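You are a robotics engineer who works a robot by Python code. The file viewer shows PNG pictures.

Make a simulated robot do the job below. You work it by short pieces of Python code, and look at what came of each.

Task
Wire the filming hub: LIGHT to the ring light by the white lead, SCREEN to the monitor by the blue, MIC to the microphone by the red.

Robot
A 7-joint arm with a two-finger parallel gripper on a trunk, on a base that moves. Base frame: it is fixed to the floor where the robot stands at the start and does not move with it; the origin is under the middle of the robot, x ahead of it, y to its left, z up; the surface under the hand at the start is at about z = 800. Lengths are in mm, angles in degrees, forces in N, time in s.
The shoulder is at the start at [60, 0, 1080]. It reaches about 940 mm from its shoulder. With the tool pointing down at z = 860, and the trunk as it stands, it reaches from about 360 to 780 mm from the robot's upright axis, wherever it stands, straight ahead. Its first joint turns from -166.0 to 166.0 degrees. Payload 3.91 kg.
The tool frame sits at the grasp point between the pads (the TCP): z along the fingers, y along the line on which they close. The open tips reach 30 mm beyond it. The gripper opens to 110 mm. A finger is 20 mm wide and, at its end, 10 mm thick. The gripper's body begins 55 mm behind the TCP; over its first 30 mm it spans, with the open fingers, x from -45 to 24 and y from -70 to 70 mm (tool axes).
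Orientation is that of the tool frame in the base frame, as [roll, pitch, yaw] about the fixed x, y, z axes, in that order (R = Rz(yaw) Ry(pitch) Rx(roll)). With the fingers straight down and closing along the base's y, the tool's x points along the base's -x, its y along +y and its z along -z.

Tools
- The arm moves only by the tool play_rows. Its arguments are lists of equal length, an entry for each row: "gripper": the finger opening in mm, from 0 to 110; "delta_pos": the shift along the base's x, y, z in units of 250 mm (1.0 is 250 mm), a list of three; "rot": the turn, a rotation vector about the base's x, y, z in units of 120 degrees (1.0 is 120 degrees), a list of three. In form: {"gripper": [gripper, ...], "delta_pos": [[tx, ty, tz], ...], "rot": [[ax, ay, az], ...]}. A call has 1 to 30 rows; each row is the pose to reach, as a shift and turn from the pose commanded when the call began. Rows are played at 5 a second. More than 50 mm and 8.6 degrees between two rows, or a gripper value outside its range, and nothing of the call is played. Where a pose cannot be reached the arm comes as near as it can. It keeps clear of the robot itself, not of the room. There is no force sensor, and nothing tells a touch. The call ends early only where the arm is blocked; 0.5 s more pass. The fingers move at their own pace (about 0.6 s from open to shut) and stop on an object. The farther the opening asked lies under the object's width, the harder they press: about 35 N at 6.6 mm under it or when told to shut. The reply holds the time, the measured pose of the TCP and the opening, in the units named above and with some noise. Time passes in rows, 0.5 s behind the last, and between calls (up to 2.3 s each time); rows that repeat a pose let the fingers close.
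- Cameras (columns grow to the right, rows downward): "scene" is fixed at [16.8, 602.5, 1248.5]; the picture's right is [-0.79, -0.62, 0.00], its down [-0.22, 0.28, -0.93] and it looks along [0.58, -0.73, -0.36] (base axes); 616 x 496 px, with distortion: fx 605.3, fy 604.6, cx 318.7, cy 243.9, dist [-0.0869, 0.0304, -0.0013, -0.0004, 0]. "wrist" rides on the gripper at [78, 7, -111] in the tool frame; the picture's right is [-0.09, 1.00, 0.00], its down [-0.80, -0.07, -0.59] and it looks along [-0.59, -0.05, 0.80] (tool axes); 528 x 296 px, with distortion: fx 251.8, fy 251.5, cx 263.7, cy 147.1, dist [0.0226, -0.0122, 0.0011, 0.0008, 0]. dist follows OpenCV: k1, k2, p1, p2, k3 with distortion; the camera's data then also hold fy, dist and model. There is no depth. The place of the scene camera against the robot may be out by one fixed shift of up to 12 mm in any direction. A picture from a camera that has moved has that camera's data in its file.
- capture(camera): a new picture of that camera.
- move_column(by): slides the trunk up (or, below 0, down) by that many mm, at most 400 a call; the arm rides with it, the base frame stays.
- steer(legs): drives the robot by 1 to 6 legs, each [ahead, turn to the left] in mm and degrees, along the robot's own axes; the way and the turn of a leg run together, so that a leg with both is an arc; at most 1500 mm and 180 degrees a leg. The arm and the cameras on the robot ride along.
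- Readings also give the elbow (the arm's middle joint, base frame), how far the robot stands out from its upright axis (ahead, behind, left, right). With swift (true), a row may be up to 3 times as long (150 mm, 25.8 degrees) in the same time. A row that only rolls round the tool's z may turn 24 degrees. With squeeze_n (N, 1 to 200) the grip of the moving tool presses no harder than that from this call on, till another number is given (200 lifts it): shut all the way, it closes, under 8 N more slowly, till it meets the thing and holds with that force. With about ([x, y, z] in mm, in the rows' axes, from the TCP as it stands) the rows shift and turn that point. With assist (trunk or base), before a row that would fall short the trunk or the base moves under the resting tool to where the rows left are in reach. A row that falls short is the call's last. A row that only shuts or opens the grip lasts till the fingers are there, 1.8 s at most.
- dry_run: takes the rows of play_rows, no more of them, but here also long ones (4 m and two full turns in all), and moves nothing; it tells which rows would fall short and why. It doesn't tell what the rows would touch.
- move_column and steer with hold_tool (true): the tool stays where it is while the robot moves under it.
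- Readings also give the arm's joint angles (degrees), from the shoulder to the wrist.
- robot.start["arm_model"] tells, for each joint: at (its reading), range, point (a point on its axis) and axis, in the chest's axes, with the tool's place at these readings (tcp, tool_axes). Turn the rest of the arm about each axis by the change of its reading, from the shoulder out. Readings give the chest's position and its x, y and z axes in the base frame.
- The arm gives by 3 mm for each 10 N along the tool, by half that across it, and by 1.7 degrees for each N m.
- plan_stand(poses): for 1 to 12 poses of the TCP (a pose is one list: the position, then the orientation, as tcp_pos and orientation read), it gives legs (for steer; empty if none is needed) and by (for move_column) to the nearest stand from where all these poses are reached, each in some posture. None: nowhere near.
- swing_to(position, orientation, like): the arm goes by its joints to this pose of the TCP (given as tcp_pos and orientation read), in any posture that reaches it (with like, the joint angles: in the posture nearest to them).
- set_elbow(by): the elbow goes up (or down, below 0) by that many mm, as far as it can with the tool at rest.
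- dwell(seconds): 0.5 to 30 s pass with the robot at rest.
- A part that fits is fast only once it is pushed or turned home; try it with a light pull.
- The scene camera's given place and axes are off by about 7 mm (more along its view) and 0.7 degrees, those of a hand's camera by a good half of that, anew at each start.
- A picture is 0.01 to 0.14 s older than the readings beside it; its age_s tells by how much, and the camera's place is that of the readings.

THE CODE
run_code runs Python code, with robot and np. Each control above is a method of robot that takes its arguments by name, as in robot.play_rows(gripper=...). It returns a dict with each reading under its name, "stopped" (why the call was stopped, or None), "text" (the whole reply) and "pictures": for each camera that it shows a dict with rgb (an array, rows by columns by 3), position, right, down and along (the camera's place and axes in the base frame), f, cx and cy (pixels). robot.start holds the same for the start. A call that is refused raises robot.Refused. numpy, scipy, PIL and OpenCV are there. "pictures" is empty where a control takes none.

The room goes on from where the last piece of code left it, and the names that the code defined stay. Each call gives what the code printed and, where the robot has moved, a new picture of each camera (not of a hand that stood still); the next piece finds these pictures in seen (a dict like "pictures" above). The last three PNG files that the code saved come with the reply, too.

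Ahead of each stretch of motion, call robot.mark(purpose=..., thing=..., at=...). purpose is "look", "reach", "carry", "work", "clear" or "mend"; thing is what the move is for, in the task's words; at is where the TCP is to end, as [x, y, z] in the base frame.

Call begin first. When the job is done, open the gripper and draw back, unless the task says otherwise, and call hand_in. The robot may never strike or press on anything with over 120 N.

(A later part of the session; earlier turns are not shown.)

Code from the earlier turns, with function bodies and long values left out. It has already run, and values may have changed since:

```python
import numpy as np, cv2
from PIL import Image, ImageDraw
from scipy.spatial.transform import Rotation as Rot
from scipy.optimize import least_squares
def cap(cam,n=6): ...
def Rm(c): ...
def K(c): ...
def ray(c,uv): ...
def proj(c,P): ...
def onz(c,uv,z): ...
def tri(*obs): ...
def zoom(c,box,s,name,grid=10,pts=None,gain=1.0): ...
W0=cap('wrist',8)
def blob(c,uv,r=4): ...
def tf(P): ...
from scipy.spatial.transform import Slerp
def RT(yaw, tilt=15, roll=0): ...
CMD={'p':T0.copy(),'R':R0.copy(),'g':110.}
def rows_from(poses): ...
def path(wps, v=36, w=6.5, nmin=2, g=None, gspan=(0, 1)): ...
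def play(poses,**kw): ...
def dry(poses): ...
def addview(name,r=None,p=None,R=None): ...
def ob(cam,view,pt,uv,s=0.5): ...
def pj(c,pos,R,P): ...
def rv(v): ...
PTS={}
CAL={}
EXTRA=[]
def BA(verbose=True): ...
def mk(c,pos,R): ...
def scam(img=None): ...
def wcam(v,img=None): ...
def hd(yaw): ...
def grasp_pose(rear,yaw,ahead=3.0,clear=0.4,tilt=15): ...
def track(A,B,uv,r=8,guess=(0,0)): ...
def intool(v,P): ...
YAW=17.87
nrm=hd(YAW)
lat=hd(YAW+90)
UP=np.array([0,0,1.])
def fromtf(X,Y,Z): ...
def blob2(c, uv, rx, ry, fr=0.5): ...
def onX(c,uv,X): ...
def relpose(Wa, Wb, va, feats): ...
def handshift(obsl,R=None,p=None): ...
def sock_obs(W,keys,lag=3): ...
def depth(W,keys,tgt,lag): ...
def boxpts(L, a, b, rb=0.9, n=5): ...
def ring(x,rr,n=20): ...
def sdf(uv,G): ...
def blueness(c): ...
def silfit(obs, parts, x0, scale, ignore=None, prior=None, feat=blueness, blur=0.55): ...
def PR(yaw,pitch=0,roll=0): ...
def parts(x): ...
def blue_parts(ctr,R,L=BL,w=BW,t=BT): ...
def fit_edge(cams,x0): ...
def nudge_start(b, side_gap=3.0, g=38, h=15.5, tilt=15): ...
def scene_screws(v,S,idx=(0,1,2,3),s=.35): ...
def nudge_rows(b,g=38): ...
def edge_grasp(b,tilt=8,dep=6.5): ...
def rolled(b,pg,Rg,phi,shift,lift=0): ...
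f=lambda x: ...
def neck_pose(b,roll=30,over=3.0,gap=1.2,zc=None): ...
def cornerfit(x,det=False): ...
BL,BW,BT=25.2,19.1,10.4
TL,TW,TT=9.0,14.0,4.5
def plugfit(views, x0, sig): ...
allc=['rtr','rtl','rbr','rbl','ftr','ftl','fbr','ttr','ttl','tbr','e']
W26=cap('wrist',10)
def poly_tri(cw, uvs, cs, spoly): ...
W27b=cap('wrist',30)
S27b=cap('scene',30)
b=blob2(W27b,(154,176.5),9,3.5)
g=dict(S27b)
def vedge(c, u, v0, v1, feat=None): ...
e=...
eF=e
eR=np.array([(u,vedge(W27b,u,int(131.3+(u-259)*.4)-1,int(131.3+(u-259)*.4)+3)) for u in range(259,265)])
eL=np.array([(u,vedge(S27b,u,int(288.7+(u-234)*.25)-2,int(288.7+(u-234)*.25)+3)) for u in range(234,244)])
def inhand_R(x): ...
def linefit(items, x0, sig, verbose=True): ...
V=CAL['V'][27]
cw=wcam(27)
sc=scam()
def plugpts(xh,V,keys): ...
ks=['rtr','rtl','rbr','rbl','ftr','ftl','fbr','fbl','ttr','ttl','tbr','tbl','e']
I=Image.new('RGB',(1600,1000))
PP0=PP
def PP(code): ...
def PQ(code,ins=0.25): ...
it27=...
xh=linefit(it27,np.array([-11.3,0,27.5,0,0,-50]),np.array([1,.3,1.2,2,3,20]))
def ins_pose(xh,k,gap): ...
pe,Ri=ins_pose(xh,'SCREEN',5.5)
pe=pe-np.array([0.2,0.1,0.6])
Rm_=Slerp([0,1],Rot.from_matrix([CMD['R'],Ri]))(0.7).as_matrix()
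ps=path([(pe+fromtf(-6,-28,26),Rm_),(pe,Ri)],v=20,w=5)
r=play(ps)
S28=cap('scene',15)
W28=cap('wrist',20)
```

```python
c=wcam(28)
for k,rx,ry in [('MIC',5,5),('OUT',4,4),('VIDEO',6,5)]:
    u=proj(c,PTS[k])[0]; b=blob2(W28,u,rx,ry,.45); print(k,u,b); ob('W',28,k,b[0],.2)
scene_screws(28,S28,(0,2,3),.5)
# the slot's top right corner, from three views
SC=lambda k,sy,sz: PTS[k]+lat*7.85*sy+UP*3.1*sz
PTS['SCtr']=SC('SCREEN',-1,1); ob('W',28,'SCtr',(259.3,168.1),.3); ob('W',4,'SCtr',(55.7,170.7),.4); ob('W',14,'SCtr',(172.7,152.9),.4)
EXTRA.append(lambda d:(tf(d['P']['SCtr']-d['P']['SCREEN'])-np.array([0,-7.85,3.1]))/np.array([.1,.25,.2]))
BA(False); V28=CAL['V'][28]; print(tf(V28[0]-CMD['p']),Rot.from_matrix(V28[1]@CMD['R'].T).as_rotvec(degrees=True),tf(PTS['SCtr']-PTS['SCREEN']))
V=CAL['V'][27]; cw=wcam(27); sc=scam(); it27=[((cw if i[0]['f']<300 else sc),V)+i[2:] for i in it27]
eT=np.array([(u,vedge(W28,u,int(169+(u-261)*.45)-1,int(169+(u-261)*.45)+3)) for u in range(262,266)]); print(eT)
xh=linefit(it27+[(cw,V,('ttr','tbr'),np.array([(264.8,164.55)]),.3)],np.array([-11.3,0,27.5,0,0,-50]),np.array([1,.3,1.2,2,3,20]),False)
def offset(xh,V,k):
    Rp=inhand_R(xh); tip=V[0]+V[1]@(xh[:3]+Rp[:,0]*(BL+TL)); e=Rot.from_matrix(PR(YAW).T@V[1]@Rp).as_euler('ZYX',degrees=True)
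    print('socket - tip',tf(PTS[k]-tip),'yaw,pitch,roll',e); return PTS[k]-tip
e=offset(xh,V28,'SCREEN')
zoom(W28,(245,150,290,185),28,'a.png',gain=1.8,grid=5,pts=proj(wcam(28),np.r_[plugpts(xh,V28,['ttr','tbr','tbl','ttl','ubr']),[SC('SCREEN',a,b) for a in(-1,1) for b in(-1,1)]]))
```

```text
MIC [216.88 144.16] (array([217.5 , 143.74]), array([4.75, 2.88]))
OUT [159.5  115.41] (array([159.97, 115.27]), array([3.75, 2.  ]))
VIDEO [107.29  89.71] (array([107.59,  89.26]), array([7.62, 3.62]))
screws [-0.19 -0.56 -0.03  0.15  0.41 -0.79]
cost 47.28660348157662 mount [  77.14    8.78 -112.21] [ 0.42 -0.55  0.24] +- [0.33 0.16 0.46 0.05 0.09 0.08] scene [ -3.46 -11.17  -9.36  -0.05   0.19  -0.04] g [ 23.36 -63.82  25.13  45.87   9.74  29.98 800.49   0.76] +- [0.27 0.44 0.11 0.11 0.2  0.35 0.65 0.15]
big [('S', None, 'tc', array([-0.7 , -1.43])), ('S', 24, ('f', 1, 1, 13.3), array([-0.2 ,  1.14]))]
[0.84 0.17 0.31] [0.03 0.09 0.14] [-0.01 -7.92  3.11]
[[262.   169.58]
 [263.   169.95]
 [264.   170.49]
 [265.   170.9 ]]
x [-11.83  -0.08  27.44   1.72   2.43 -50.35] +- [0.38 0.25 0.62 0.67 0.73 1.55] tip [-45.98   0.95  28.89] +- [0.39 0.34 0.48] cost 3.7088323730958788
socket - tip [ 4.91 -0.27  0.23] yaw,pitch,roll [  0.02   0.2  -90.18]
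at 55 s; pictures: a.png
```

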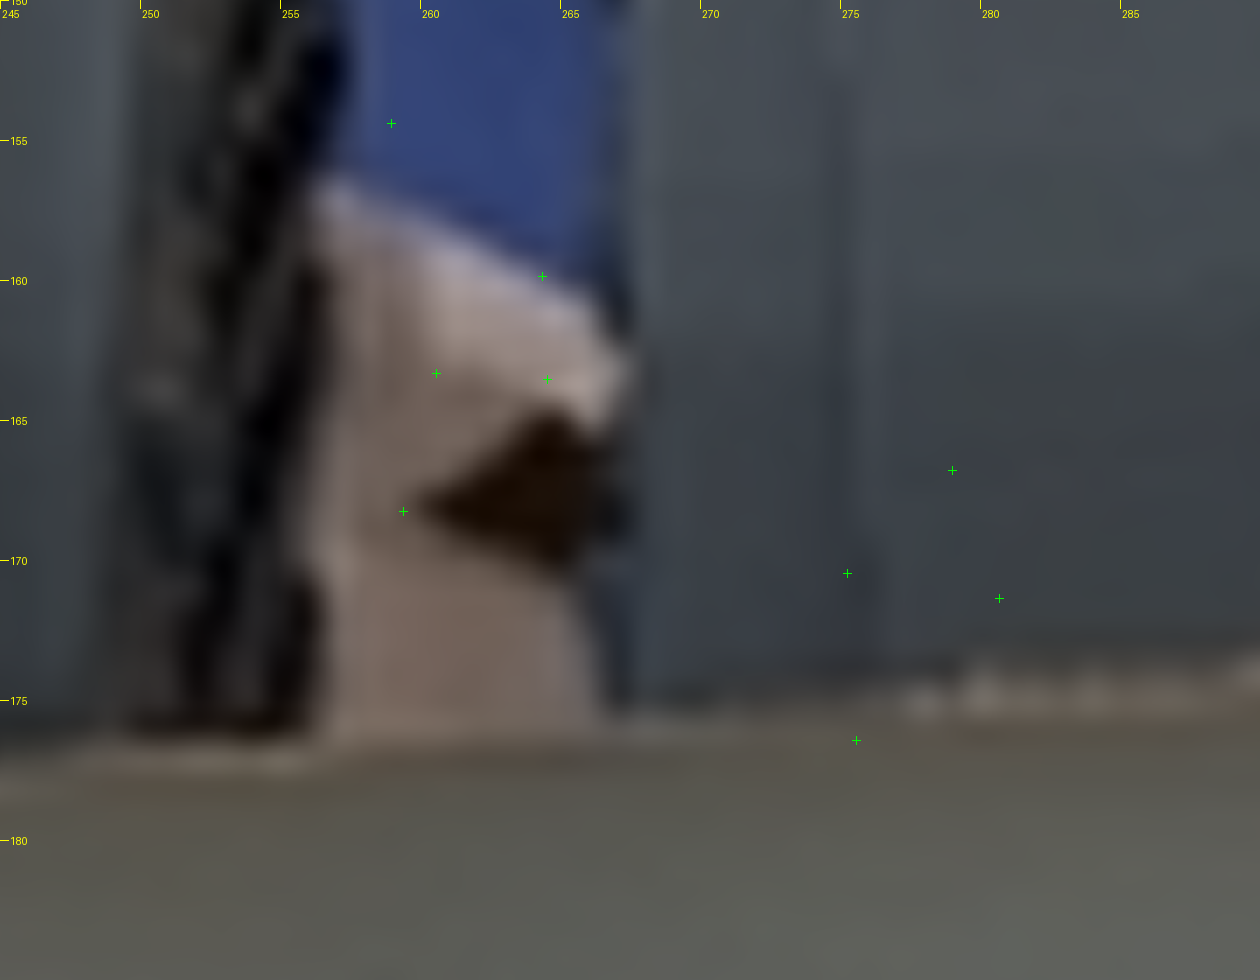

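```python
p0=CMD['p']-lat*0.27+UP*0.23
robot.mark(purpose='work',thing='blue plug into SCREEN of the hub',at=(p0+nrm*14).tolist())
r=play([(p0+nrm*d,CMD['R'],0) for d in (2.5,5,7.3,9.4)]); S29=cap('scene',8);W29=cap('wrist',14)
def hand_now(W,r,keys,lag):
    # the hand's pose from sockets in view, with the readings as a prior
    Rr=Rot.from_matrix([Rot.from_euler('xyz',r['orientation'],degrees=True).as_matrix(),CMD['R']]).mean([2,1]).as_matrix(); p=(np.array(r['tcp_pos'])+CMD['p']-nrm*lag)/2
    c=wcam((p,Rr)); o=[]
    for k in keys:
        u=proj(c,PTS[k])[0]; g=cv2.GaussianBlur(W['rgb'].mean(2).astype(np.float32),(0,0),1.2); x,y=int(round(u[0])),int(round(u[1]))
        s=g[y-3:y+4,x-3:x+4]; iy,ix=np.unravel_index(s.argmin(),s.shape); big=k in('SCREEN','VIDEO')
        o.append((PTS[k],blob2(W,np.array([x-3+ix,y-3+iy],float),14 if big and k==keys[0] else 7,5,.45)[0]))
    def f(x):
        Rx=rv(x[3:])@Rr; return np.r_[np.concatenate([(pj(W0,p+fromtf(*x[:3])+Rx@CAL['m'],Rx@CAL['M'],P)[0]-uv)/.2 for P,uv in o]),x[:3]/np.array([2,.7,.5]),x[3:]/.2]
    so=least_squares(f,np.zeros(6)); x=so.x; V=(p+fromtf(*x[:3]),rv(x[3:])@Rr); print('lag',tf(V[0]-CMD['p']),'cost',round(so.cost,1)); return V
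V=hand_now(W29,r,['MIC','OUT','VIDEO'],2); offset(xh,V,'SCREEN')
def slit(W): e=np.array([(u,vedge(W,u,int(157.3+(u-258)*.45)-3,int(157.3+(u-258)*.45)+2)) for u in range(259,266)]); print('front edge',np.polyfit(e[:,0]-262,e[:,1],1))
slit(W28);slit(W29)
zoom(W29,(245,105,285,180),14,'a.png',gain=1.8,grid=5)
```

```text
rows 4 stopped None cmd [580.87 152.53 851.78] meas-cmd [-0.37  0.07 -0.68] rot [0.01 0.47 0.02] grip 5.8 q [-27.5, 59.7, 3.8, 91.9, -57.4, 53.3, 58.5] elbow [366.1, 160.8, 1298.2] chest [-1.3, -0.2, 1139.1]
lag [-0.81  0.02 -0.07] cost 0.7
socket - tip [-2.7   0.37  0.51] yaw,pitch,roll [ -0.22   0.39 -90.24]
front edge [  0.51 158.73]
front edge [  0.5 158.6]
at 57 s; pictures: scene, wrist, a.png
```

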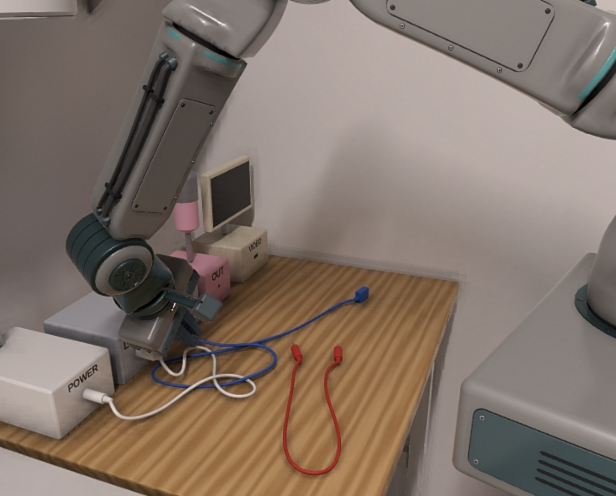

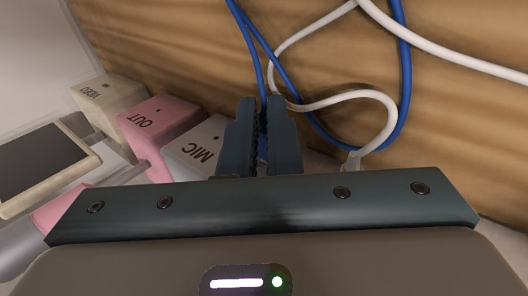

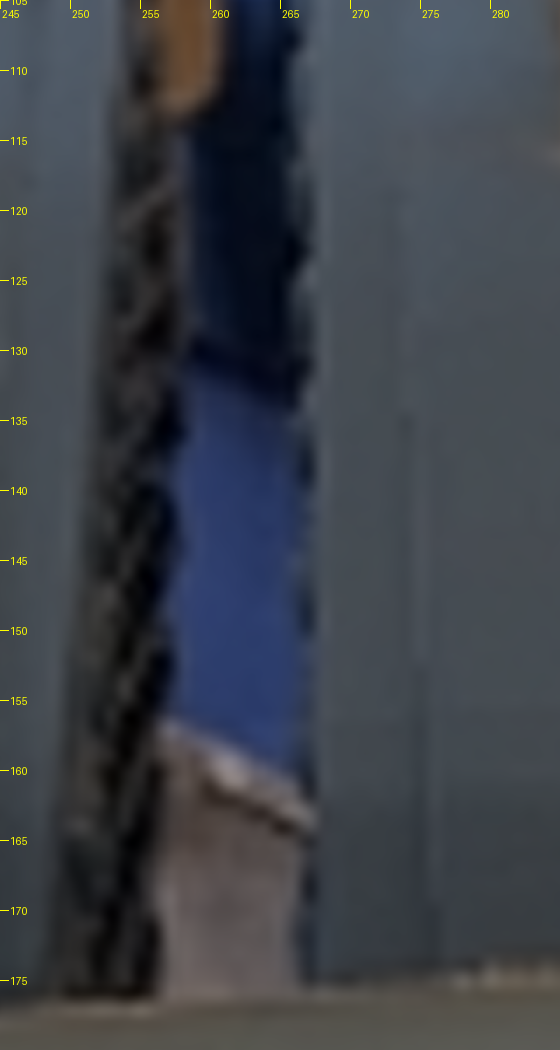

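```python
p1=CMD['p'].copy()
r=play([(p1+nrm*d+(UP*0.2+lat*0.15),CMD['R'],0) for d in (2.5,5,7.5,9.5,10.8)]); S30=cap('scene',8);W30=cap('wrist',14)
V=hand_now(W30,r,['MIC','OUT','VIDEO'],5); offset(xh,V,'SCREEN'); slit(W30)
zoom(W30,(245,105,285,180),14,'a.png',gain=1.8,grid=5)
```

```text
rows 5 stopped None cmd [591.1  155.98 851.98] meas-cmd [-5.3  -1.18 -0.28] rot [-0.23  0.92 -0.49] grip 5.8 q [-27.1, 60.6, 4.2, 89.6, -56.3, 54.7, 56.6] elbow [371.1, 161.7, 1292.7] chest [-0.5, -0.0, 1140.9]
lag [-5.24  0.07  0.18] cost 0.6
socket - tip [-8.84  0.46  0.33] yaw,pitch,roll [ -0.57   0.72 -90.24]
front edge [  0.31 158.88]
at 58 s; pictures: scene, wrist, a.png
```

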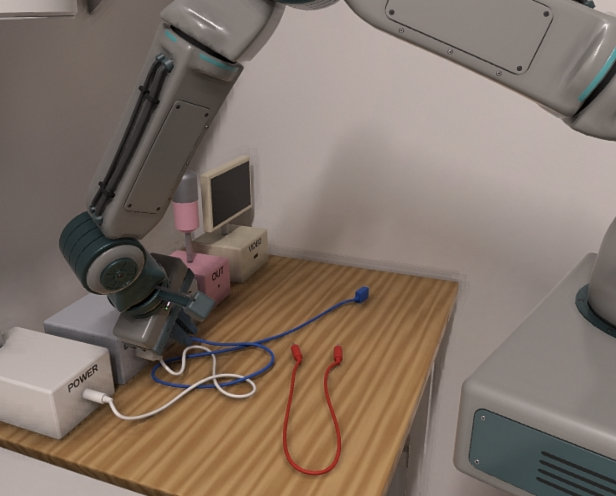

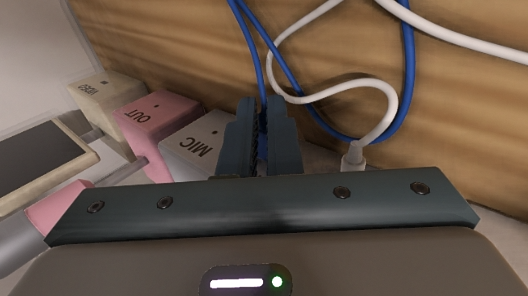

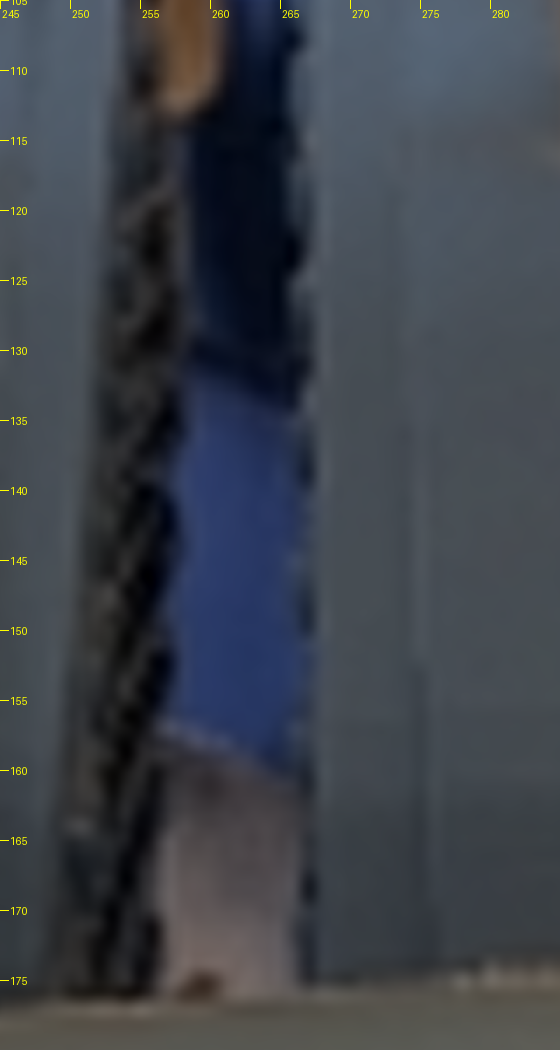

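```python
p1=CMD['p'].copy()
r=play([(p1+nrm*1.4,CMD['R'],0)]); W31=cap('wrist',10)
V=hand_now(W31,r,['MIC','OUT','VIDEO'],6.5); e31=tf(offset(xh,V,'SCREEN')); lag=tf(V[0]-CMD['p'])[0]
print(track(W30,W31,(200,150),12)-(200,150))
if abs(e31[0]+8.84)<0.5:
    p2=CMD['p']+nrm*(lag-0.4-1.2)
    r=play([((CMD['p']+p2)/2,CMD['R'],0),(p2,CMD['R'],0)]); W32=cap('wrist',10); S32=cap('scene',12)
    V=hand_now(W32,r,['MIC','OUT','VIDEO'],-1); offset(xh,V,'SCREEN'); slit(W32)
    zoom(S32,(335,270,385,315),20,'a.png',gain=1.3)
```

```text
rows 1 stopped None cmd [592.44 156.41 851.98] meas-cmd [-6.64 -1.31 -0.48] rot [-0.42  0.54 -0.8 ] grip 5.8 q [-27.3, 60.7, 4.0, 89.4, -56.3, 54.9, 57.0] elbow [371.0, 162.4, 1292.0] chest [-0.6, -0.0, 1140.9]
lag [-6.63  0.51  0.04] cost 2.0
socket - tip [-8.79  0.44  0.23] yaw,pitch,roll [ -0.98   0.52 -90.49]
[0.29 0.16]
rows 2 stopped None cmd [584.6  153.89 851.98] meas-cmd [ 0.7   0.91 -0.58] rot [ 0.04 -0.26 -0.09] grip 5.8 q [-27.7, 60.0, 3.5, 91.1, -57.5, 53.2, 58.6] elbow [369.7, 163.3, 1299.9] chest [0.7, -0.3, 1139.0]
lag [ 1.36  0.28 -0.  ] cost 0.7
socket - tip [-8.98  0.08 -0.18] yaw,pitch,roll [ -0.31  -0.08 -90.37]
front edge [  0.47 158.51]
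at 59 s; pictures: scene, wrist, a.png
```

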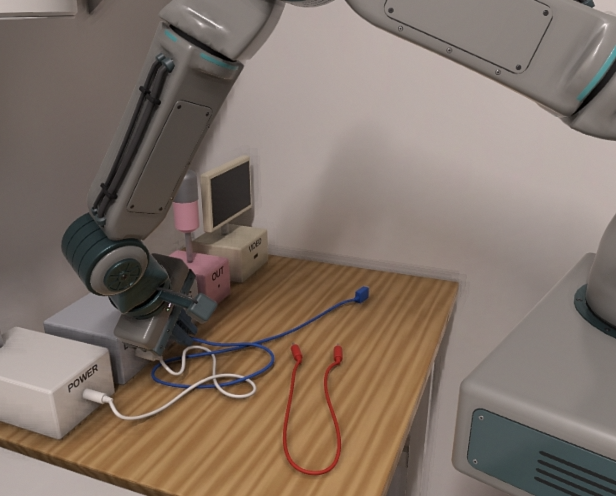

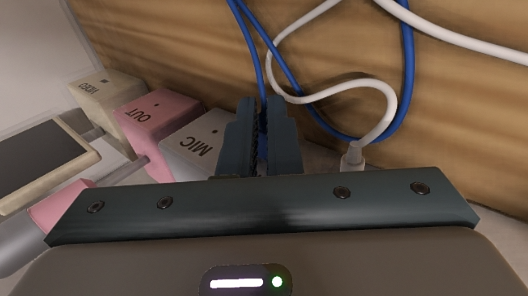

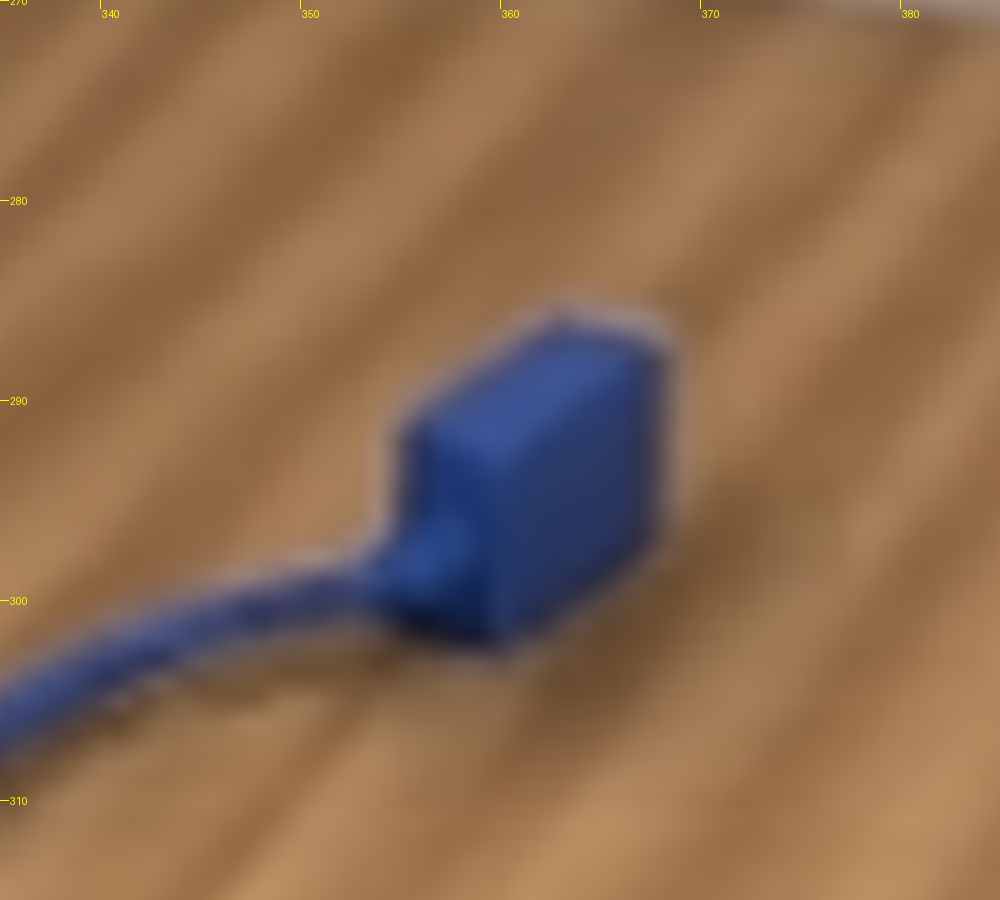

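```python
sc=scam(S32)
o_s={'rtl':(354.9,291.0),'ftl':(363.0,285.4),'ftr':(368.6,286.9),'fbr':(368.2,297.2),'rbr':(359.8,303.2),'rtr':(360.2,292.8)}
o23b={'rtr':(344,150),'rtl':(353.3,155),'rbl':(368.7,145.2),'e':(357,138)}
x=plugfit([(sc,.3,o_s),(wcam(23),.8,o23b)],np.array([504.3,-150.4,810.15,-86,0,0]),np.array([5,5,.3,5,1,1]))
b2=np.array([x[0],x[1],x[3]]); pg,Rg=neck_pose(b2,over=2.8,gap=1.8,zc=810.15); hov=pg-Rg[:,2]*22
p1=CMD['p']+nrm*0.7; Rc=CMD['R']; up=p1-Rc[:,2]*35-nrm*4
ps=path([(up,Rc),(fromtf(545,-110,905),RT(-10,0,-15)),(fromtf(455,-235,890),RT(-66,0,20)),(hov,Rg)],v=34,w=7.5,g=13.5,gspan=(0,0.01)); dry(ps)
robot.mark(purpose='clear',thing='blue plug in SCREEN',at=up.tolist())
r=play([(p1,Rc,13.5)])
robot.mark(purpose='reach',thing='blue lead, second plug',at=pg.tolist())
r=play(ps); addview(33,r); S33=cap('scene',10);W33=cap('wrist',10)
zoom(W33,(235,80,295,165),11,'a.png',gain=1.5); zoom(S33,(100,290,320,410),7,'b.png',gain=1.3)
```

```text
fit [ 503.71 -150.94  810.15  -86.27   -0.41    0.37] shifts [-0.03 -0.06  0.07  0.25  0.51 -0.58] cost 5.120898030496802
every row is in reach
rows 1 stopped None cmd [585.27 154.1  851.98] meas-cmd [0.43 1.6  0.22] rot [ 0.04 -0.26 -0.09] grip 13.1 q [-27.8, 60.0, 3.4, 91.1, -57.5, 53.2, 58.5] elbow [369.7, 163.3, 1299.9] chest [0.4, -0.3, 1139.0]
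rows 23 stopped None cmd [ 477.57 -128.19  852.76] meas-cmd [-0.47  0.39  0.24] rot [-0.2  -0.01  0.27] grip 13.1 q [39.9, 47.4, 18.1, 133.3, -7.3, -24.8, 62.9] elbow [302.2, -186.1, 1370.3] chest [0.3, -0.3, 1139.1]
at 65 s; pictures: scene, wrist, a.png, b.png
```

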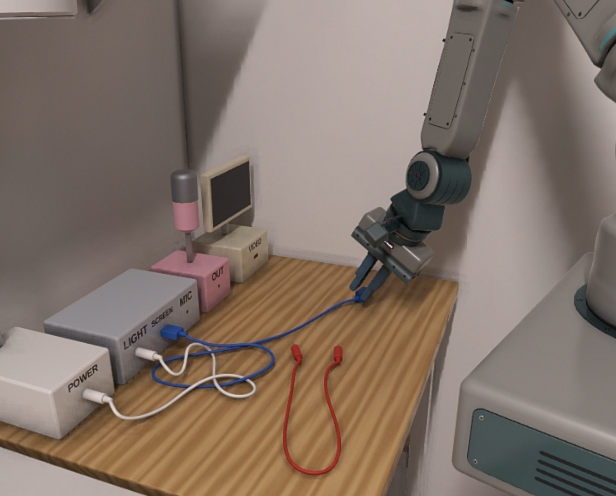

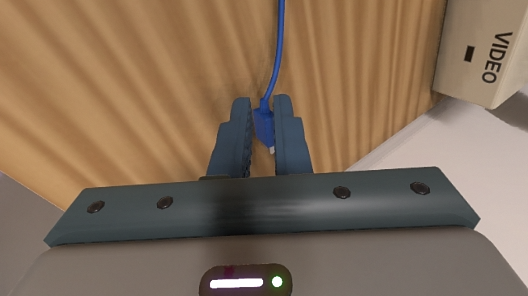

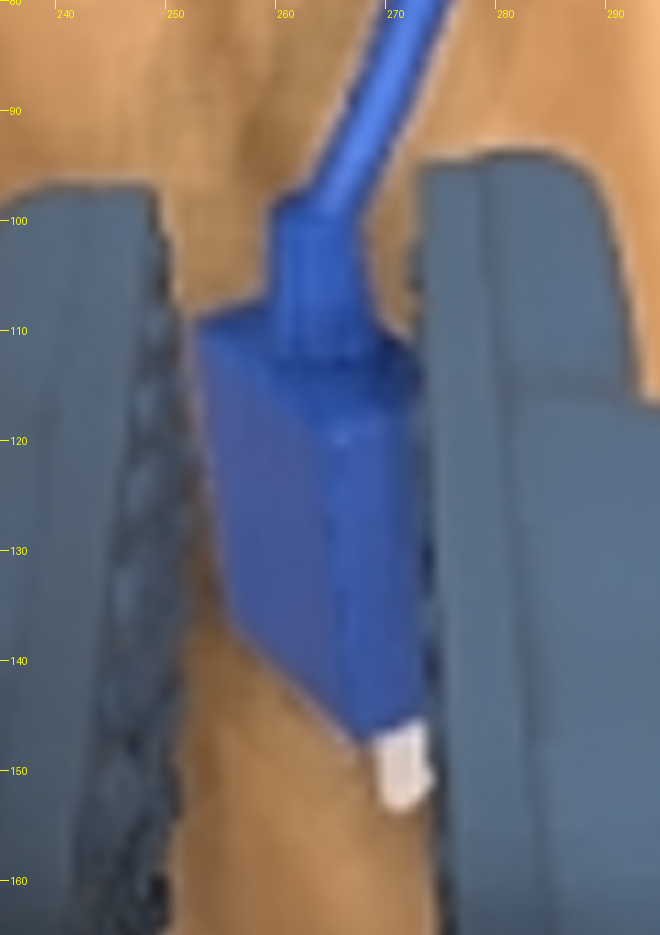

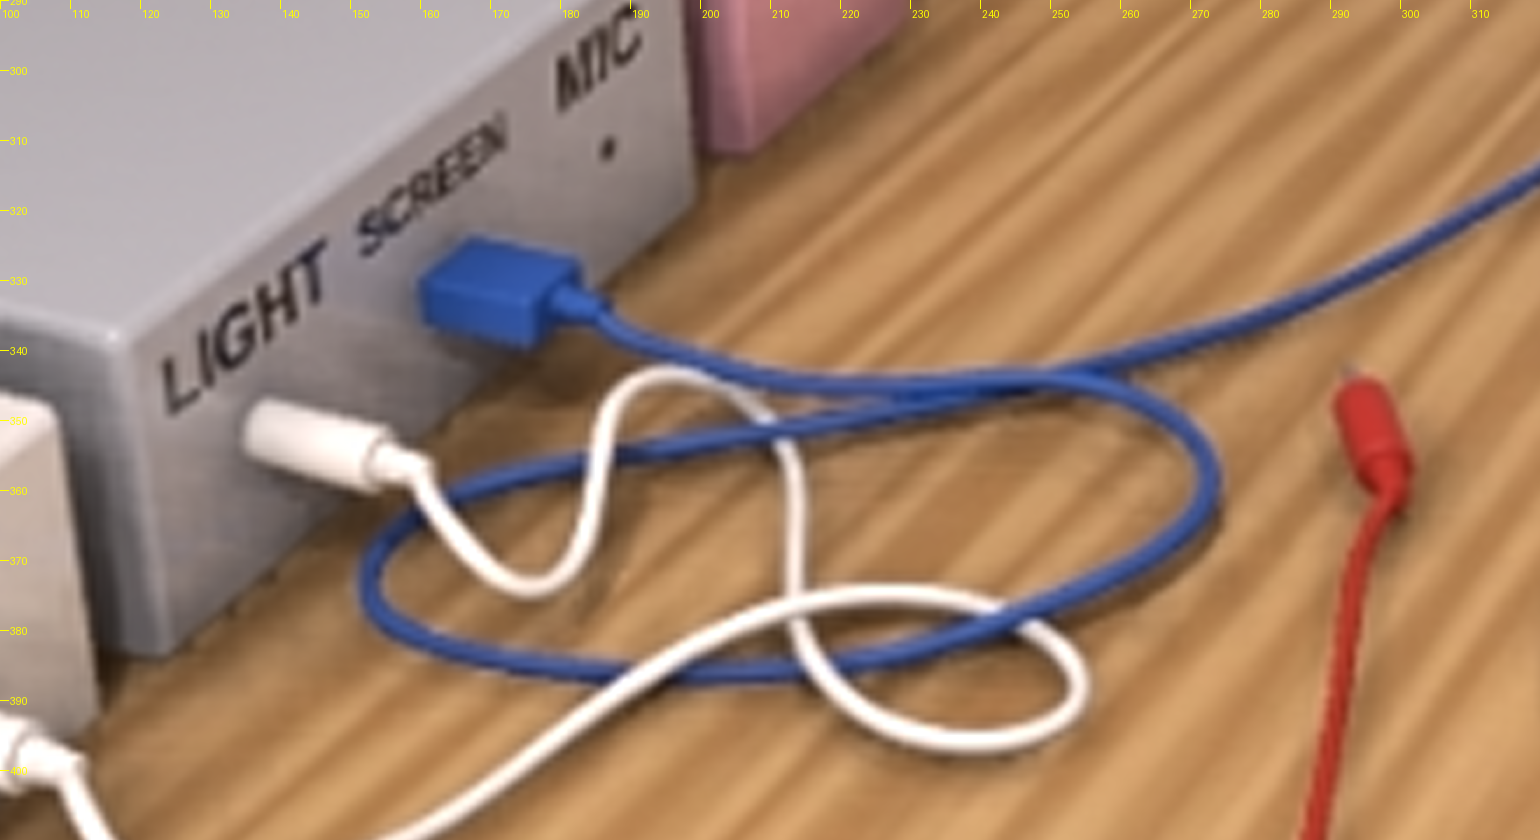

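```python
scene_screws(33,S33,(0,1,3),.3)
b=blob2(W33,(469.5,54),9,12); print(b,proj(wcam(33),PTS['VIDEO'])); ob('W',33,'VIDEO',b[0],.3)
BA(False); V=CAL['V'][33]; print(V[0]-CMD['p'],Rot.from_matrix(V[1]@CMD['R'].T).as_rotvec(degrees=True))
o33={'rtr':(265.9,119.8),'ftr':(267.6,148.3),'fbr':(255.8,136.9),'rbr':(252.1,109.0),'ttr':(270.2,154.5),'e':(263.6,99.3)}
x=plugfit([(scam(),.3,o_s),(wcam(23),.8,o23b),(wcam(33),.3,o33)],np.array([504.3,-150.4,810.15,-86,0,0]),np.array([5,5,.3,5,1,1]))
xB=x[:6].copy(); b2=np.array([x[0],x[1],x[3]]); off=V[0]+x[12:15]-CMD['p']
pg,Rg=neck_pose(b2,over=2.8,gap=2.0,zc=x[2]); pg=pg-off; print(off,Rg.T@(pg-CMD['p']))
robot.mark(purpose='reach',thing='blue lead, second plug',at=pg.tolist())
r=play([(pg-Rg[:,2]*d,Rg,13.5) for d in (18,10,4,1,0)]); addview(34,r); S34=cap('scene',10);W34=cap('wrist',10)
scene_screws(34,S34,(0,1,3),.3)
u=proj(wcam(34),PTS['VIDEO'])[0]; b=blob2(W34,u,9,12); print(b,u); ob('W',34,'VIDEO',b[0],.3)
BA(False); p,R=CAL['V'][34]; Rp=PR(*xB[3:6]); print(p-CMD['p'],'rear face centre in tool',R.T@(xB[:3]-Rp[:,0]*BL/2-p))
zoom(W34,(235,85,295,180),10,'a.png',gain=1.5,pts=proj(wcam(34),[xB[:3]+Rp@PP(k) for k in allc]))
```

```text
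screws [-0.56  0.49 -0.65  0.69 -0.61  0.69]
(array([468.8 ,  53.31]), array([10.38, 16.25])) [[469.06  52.19]]
cost 49.41559829825369 mount [  77.13    8.78 -112.12] [ 0.42 -0.55  0.24] +- [0.33 0.16 0.44 0.05 0.09 0.08] scene [ -3.52 -11.    -9.3   -0.06   0.2   -0.04] g [ 23.36 -63.72  25.14  45.87   9.76  30.04 800.4    0.76] +- [0.27 0.43 0.11 0.1  0.2  0.35 0.63 0.15]
big [('S', None, 'tc', array([-0.71, -1.39])), ('S', 24, ('f', 1, 1, 13.3), array([-0.2 ,  1.13]))]
[ 0.08  0.79 -0.34] [-0.13 -0.02  0.16]
fit [ 503.72 -150.54  810.19  -86.74   -0.08    0.01] shifts [ 0.08  0.03  0.04  0.32  0.55 -0.7  -0.13 -0.1  -0.01] cost 7.322228193554402
[-0.05  0.69 -0.35] [ 0.1   0.41 21.78]
rows 5 stopped None cmd [ 488.8  -127.45  834.1 ] meas-cmd [0.7  0.85 0.3 ] rot [-0.2  -0.01 -0.06] grip 13.0 q [38.2, 50.7, 17.2, 130.6, -6.0, -25.8, 62.6] elbow [315.1, -187.5, 1351.6] chest [0.2, -0.5, 1139.1]
screws [ 0.11  0.17  0.41 -0.09 -0.11  0.27]
(array([485.02,  56.46]), array([11.88, 17.5 ])) [484.93  57.41]
cost 51.1169547400645 mount [  77.14    8.78 -112.15] [ 0.41 -0.55  0.24] +- [0.33 0.16 0.44 0.05 0.09 0.08] scene [ -3.52 -11.07  -9.29  -0.06   0.2   -0.04] g [ 23.36 -63.75  25.14  45.87   9.75  30.01 800.45   0.76] +- [0.27 0.42 0.11 0.1  0.2  0.34 0.62 0.15]
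big [('S', None, 'tc', array([-0.71, -1.41])), ('S', 24, ('f', 1, 1, 13.3), array([-0.2 ,  1.15]))]
[0.25 0.12 0.21] rear face centre in tool [-11.34  -0.53  27.6 ]
at 66 s; pictures: scene, wrist, a.png
```

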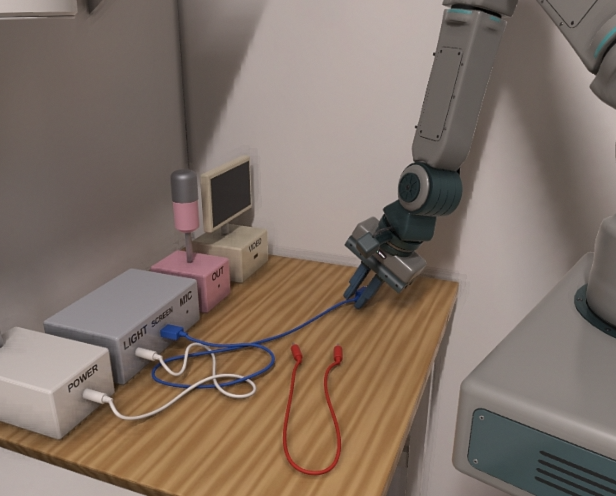

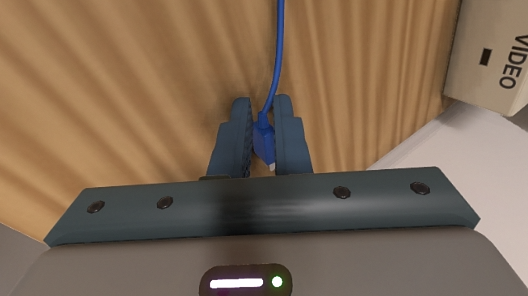

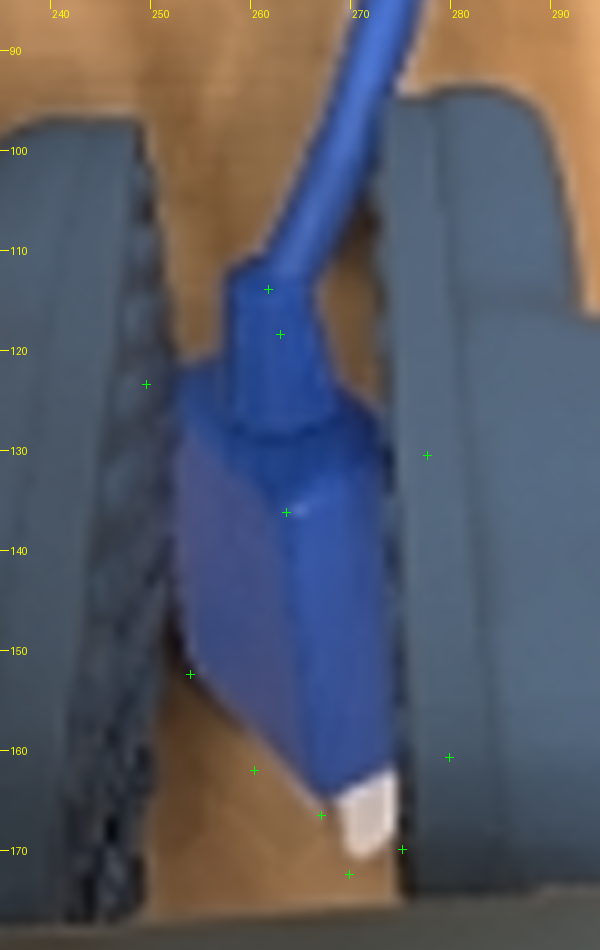

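```python
pg2=CMD['p']+Rg@np.array([0.1,0,0.3])
r=play([(pg2,Rg,10),(pg2,Rg,0)]); W35=cap('wrist',10)
Rmid=RT(10,0,-20); pmid=fromtf(548,-322,880)
ps=path([(CMD['p']+np.array([8,2,25]),RT(b2[2]+4,0,26)),(fromtf(485,-295,884),RT(-42,0,4)),(pmid,Rmid)],v=26,w=7); dry(ps)
zoom(W35,(235,85,295,180),10,'a.png',gain=1.8)
```

```text
rows 2 stopped None cmd [ 488.94 -127.34  833.84] meas-cmd [0.36 0.74 0.46] rot [-0.2  -0.01 -0.06] grip 5.8 q [38.2, 50.7, 17.2, 130.6, -6.0, -25.8, 62.6] elbow [315.1, -187.5, 1351.6] chest [0.3, -0.5, 1139.1]
every row is in reach
at 67 s; pictures: scene, wrist, a.png
```

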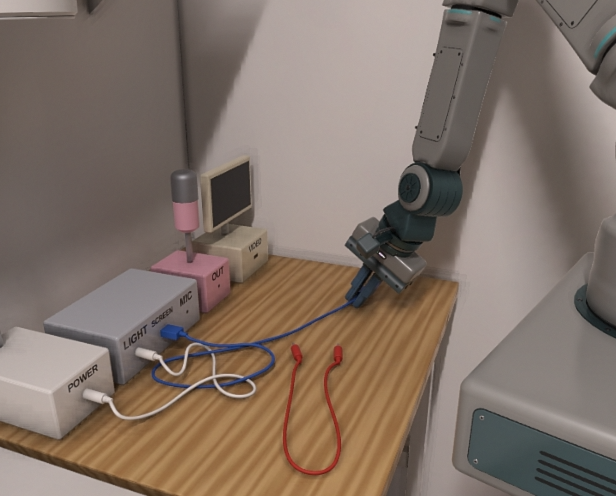

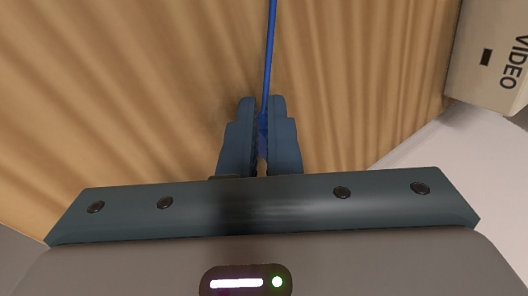

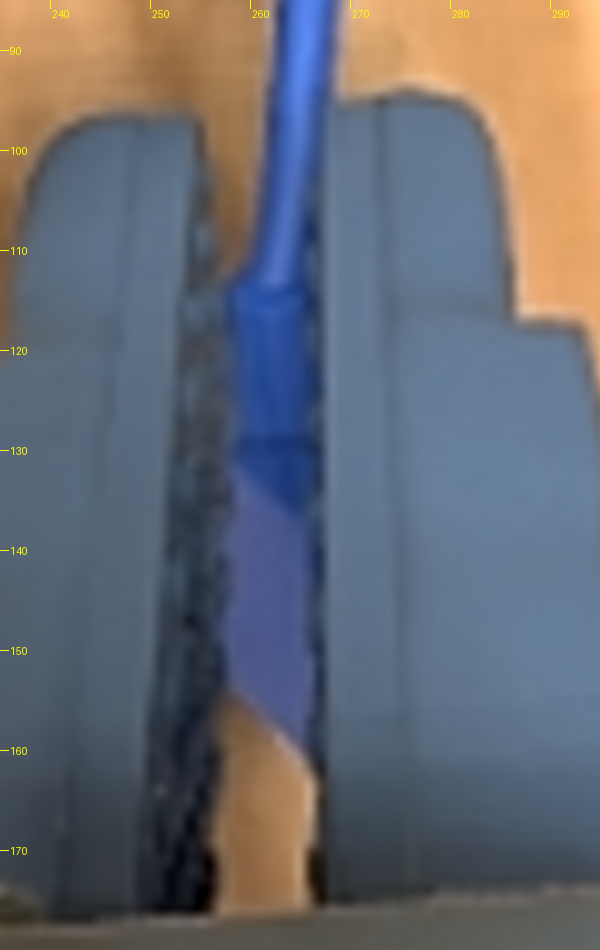

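```python
Rmid=RT(4,0,3); pmid=fromtf(520,-300,880)
ps=path([(CMD['p']+np.array([7,2,24]),RT(b2[2]+5,0,27)),(fromtf(470,-285,880),RT(-45,0,16)),(pmid,Rmid)],v=26,w=7); dry(ps)
robot.mark(purpose='carry',thing='blue lead to VIDEO of the monitor',at=[668,-113,846])
r=play(ps); addview(36,r); S36=cap('scene',30);W36=cap('wrist',20)
zoom(W36,(245,105,285,180),14,'a.png',gain=1.8,grid=5)
u=proj(scam(),CMD['p']+CMD['R']@np.array([-27,0,28]))[0]; print(u)
g=dict(S36); g['rgb']=255*(S36['rgb']/170)**0.8; zoom(g,(int(u[0])-18,int(u[1])-13,int(u[0])+18,int(u[1])+13),42,'b.png',grid=2)
```

```text
every row is in reach
rows 18 stopped None cmd [ 586.97 -125.96  880.  ] meas-cmd [-0.27  1.96  0.8 ] rot [-0.41  0.07  0.  ] grip 5.7 q [38.8, 56.7, 35.3, 95.5, -41.1, 42.5, 11.7] elbow [333.9, -190.8, 1322.5] chest [0.3, -0.5, 1139.2]
[298.08 259.42]
at 71 s; pictures: scene, wrist, a.png, b.png
```

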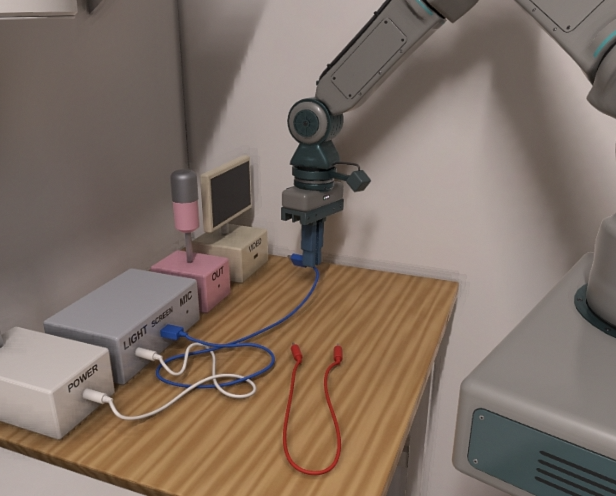

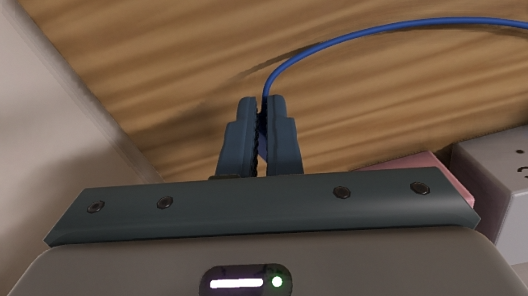

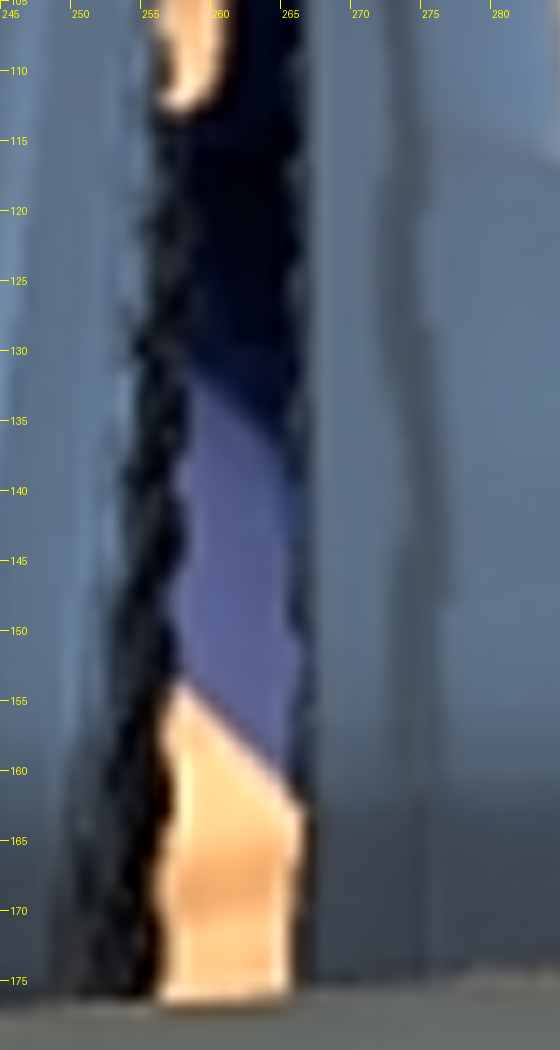

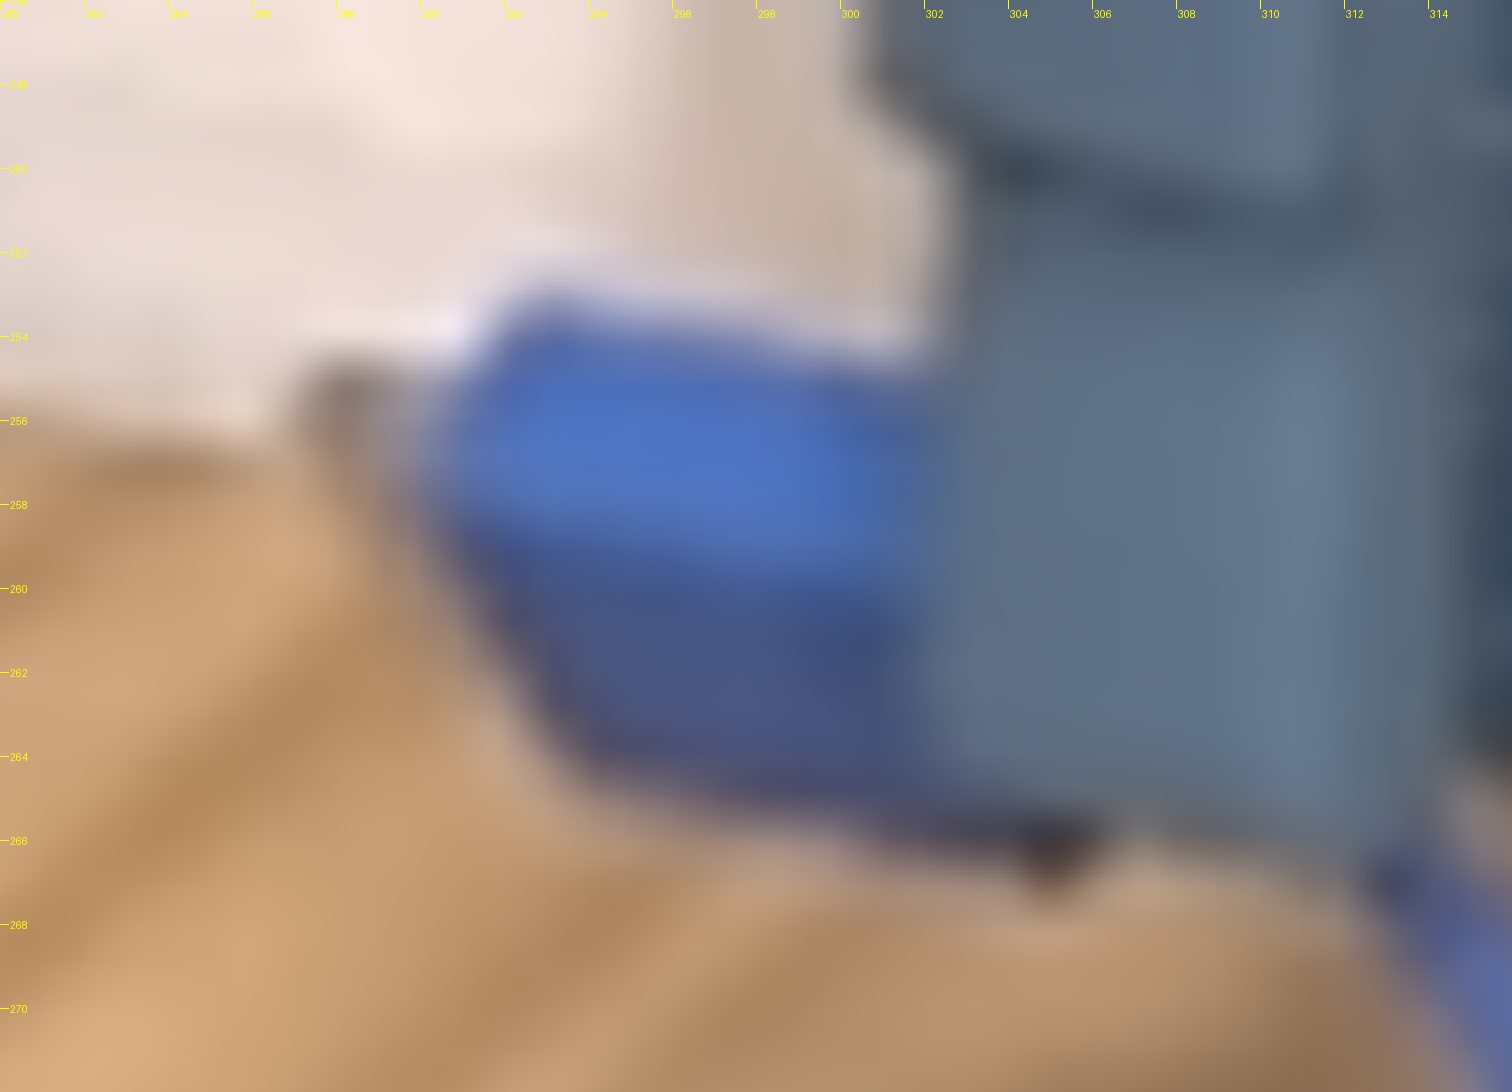

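```python
scene_screws(36,S36,(2,3),.4)
u=proj(wcam(36),PTS['MIC'])[0]; b=blob2(W36,(520.5,152),6,5); print(b,u); ob('W',36,'MIC',b[0],.3)
BA(False); V=CAL['V'][36]; print(V[0]-CMD['p'],Rot.from_matrix(V[1]@CMD['R'].T).as_rotvec(degrees=True))
def vedge2(c,u,vc,h=3): v=int(round(vc)); return vedge(c,u,v-h,v+h)
def hedge2(c,v,uc,h=3):
    u=int(round(uc)); x=c['rgb'][v,u-h:u+h+1]; d=x[-1]-x[0]; t=(x-x[0])@d/(d@d); return u-h+np.sum(1-np.clip(t,-.1,1.1))-0.5
for W in (W35,W36):
    eF=np.array([(u,vedge2(W,u,154.5+(u-258.5)*.95)) for u in range(259,265)]); print(np.polyfit(eF[:,0]-262,eF[:,1],1))
    eR=np.array([(u,vedge2(W,u,131.8+(u-259)*.85,2)) for u in range(260,264)]); print(np.polyfit(eR[:,0]-262,eR[:,1],1))
sTop=np.array([(u,vedge2(S36,u,253.3+(u-294)*.2)) for u in range(294,301,2)]); sBot=np.array([(u,vedge2(S36,u,265+(u-295)*.2)) for u in range(295,303,2)])
sMid=np.array([(u,vedge2(S36,u,258.8+(u-293)*.2,2)) for u in range(294,301,2)]); sFr=np.array([(hedge2(S36,v,290.4+(v-259)*.6),v) for v in (259,261,263)])
print(sTop,sBot,sMid,sFr)
cw=wcam(36); sc=scam()
it36=[(cw,V,('ftr','fbr'),eF,.25),(cw,V,('rtr','rbr'),eR,.5),(cw,V,'e',np.array((261.8,113.3)),1.0),(cw,V,('rtr','ftr'),np.array([(264.8,140),(265.5,147)]),.6),
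 (sc,V,('ftr','rtr'),sTop,.4),(sc,V,('fbl','rbl'),sBot,.4),(sc,V,('ftl','rtl'),sMid,.5),(sc,V,('ftl','fbl'),sFr,.4),(sc,V,('ftl','ftr'),np.array([(291.4,254.3)]),.5)]
xh2=linefit(it36,np.array([-11.5,0,27.5,0,0,-31]),np.array([.8,.3,.8,2,3,10]))
I=Image.new('RGB',(1700,1000)); I.paste(zoom(W36,(240,105,285,175),14,None,gain=1.6,pts=proj(cw,plugpts(xh2,V,ks))),(0,0)); I.paste(zoom(S36,(280,246,316,272),29,None,gain=1.3,pts=proj(sc,plugpts(xh2,V,ks))),(630,0)); I.save('a.png')
pe,Ri=ins_pose(xh2,'VIDEO',5.5); print(tf(pe),Ri[:,2])
```

```text
screws [-0.27 -0.37  0.12 -0.  ]
(array([519.42, 151.23]), array([7.5 , 3.38])) [518.05 150.67]
cost 52.87191327884226 mount [  77.08    8.78 -112.18] [ 0.43 -0.52  0.24] +- [0.32 0.16 0.43 0.05 0.09 0.08] scene [ -3.32 -11.14  -9.12  -0.05   0.21  -0.04] g [ 23.36 -63.79  25.13  45.85   9.76  30.01 800.48   0.76] +- [0.25 0.42 0.11 0.1  0.2  0.34 0.62 0.15]
big [('S', None, 'tc', array([-0.73, -1.42])), ('S', 24, ('f', 1, 1, 13.3), array([-0.21,  1.15]))]
[-0.15  0.79  0.44] [-0.29  0.1   0.04]
[  0.89 157.68]
[  0.84 134.54]
[  0.99 158.12]
[  0.84 134.36]
[[294.   253.27]
 [296.   253.7 ]
 [298.   254.08]
 [300.   254.48]] [[295.   264.9 ]
 [297.   265.63]
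 [299.   265.5 ]
 [301.   266.38]] [[294.   258.78]
 [296.   259.02]
 [298.   259.58]
 [300.   259.87]] [[289.57 259.  ]
 [291.32 261.  ]
 [292.66 263.  ]]
x [-12.    -0.32  28.46   1.4    2.38 -31.7 ] +- [0.31 0.24 0.38 0.94 1.39 1.28] tip [-46.16   0.52  29.88] +- [0.32 0.51 0.62] cost 7.876415806188738
[ 0.04 -0.18  0.12 -0.21  0.26  0.2  -0.1  -0.36 -0.01  0.02  0.15  1.25  0.82  1.34 -0.27 -0.19 -0.24 -0.25 -0.47  0.27 -1.08  0.05  0.93  0.6   0.91  0.67
  2.18  0.43 -0.4  -0.73 -0.62 -1.05  1.2   0.7   0.79 -0.07]
[ 589.82 -316.04  845.54] [ 0.3  -0.8  -0.53]
at 71 s; pictures: a.png
```

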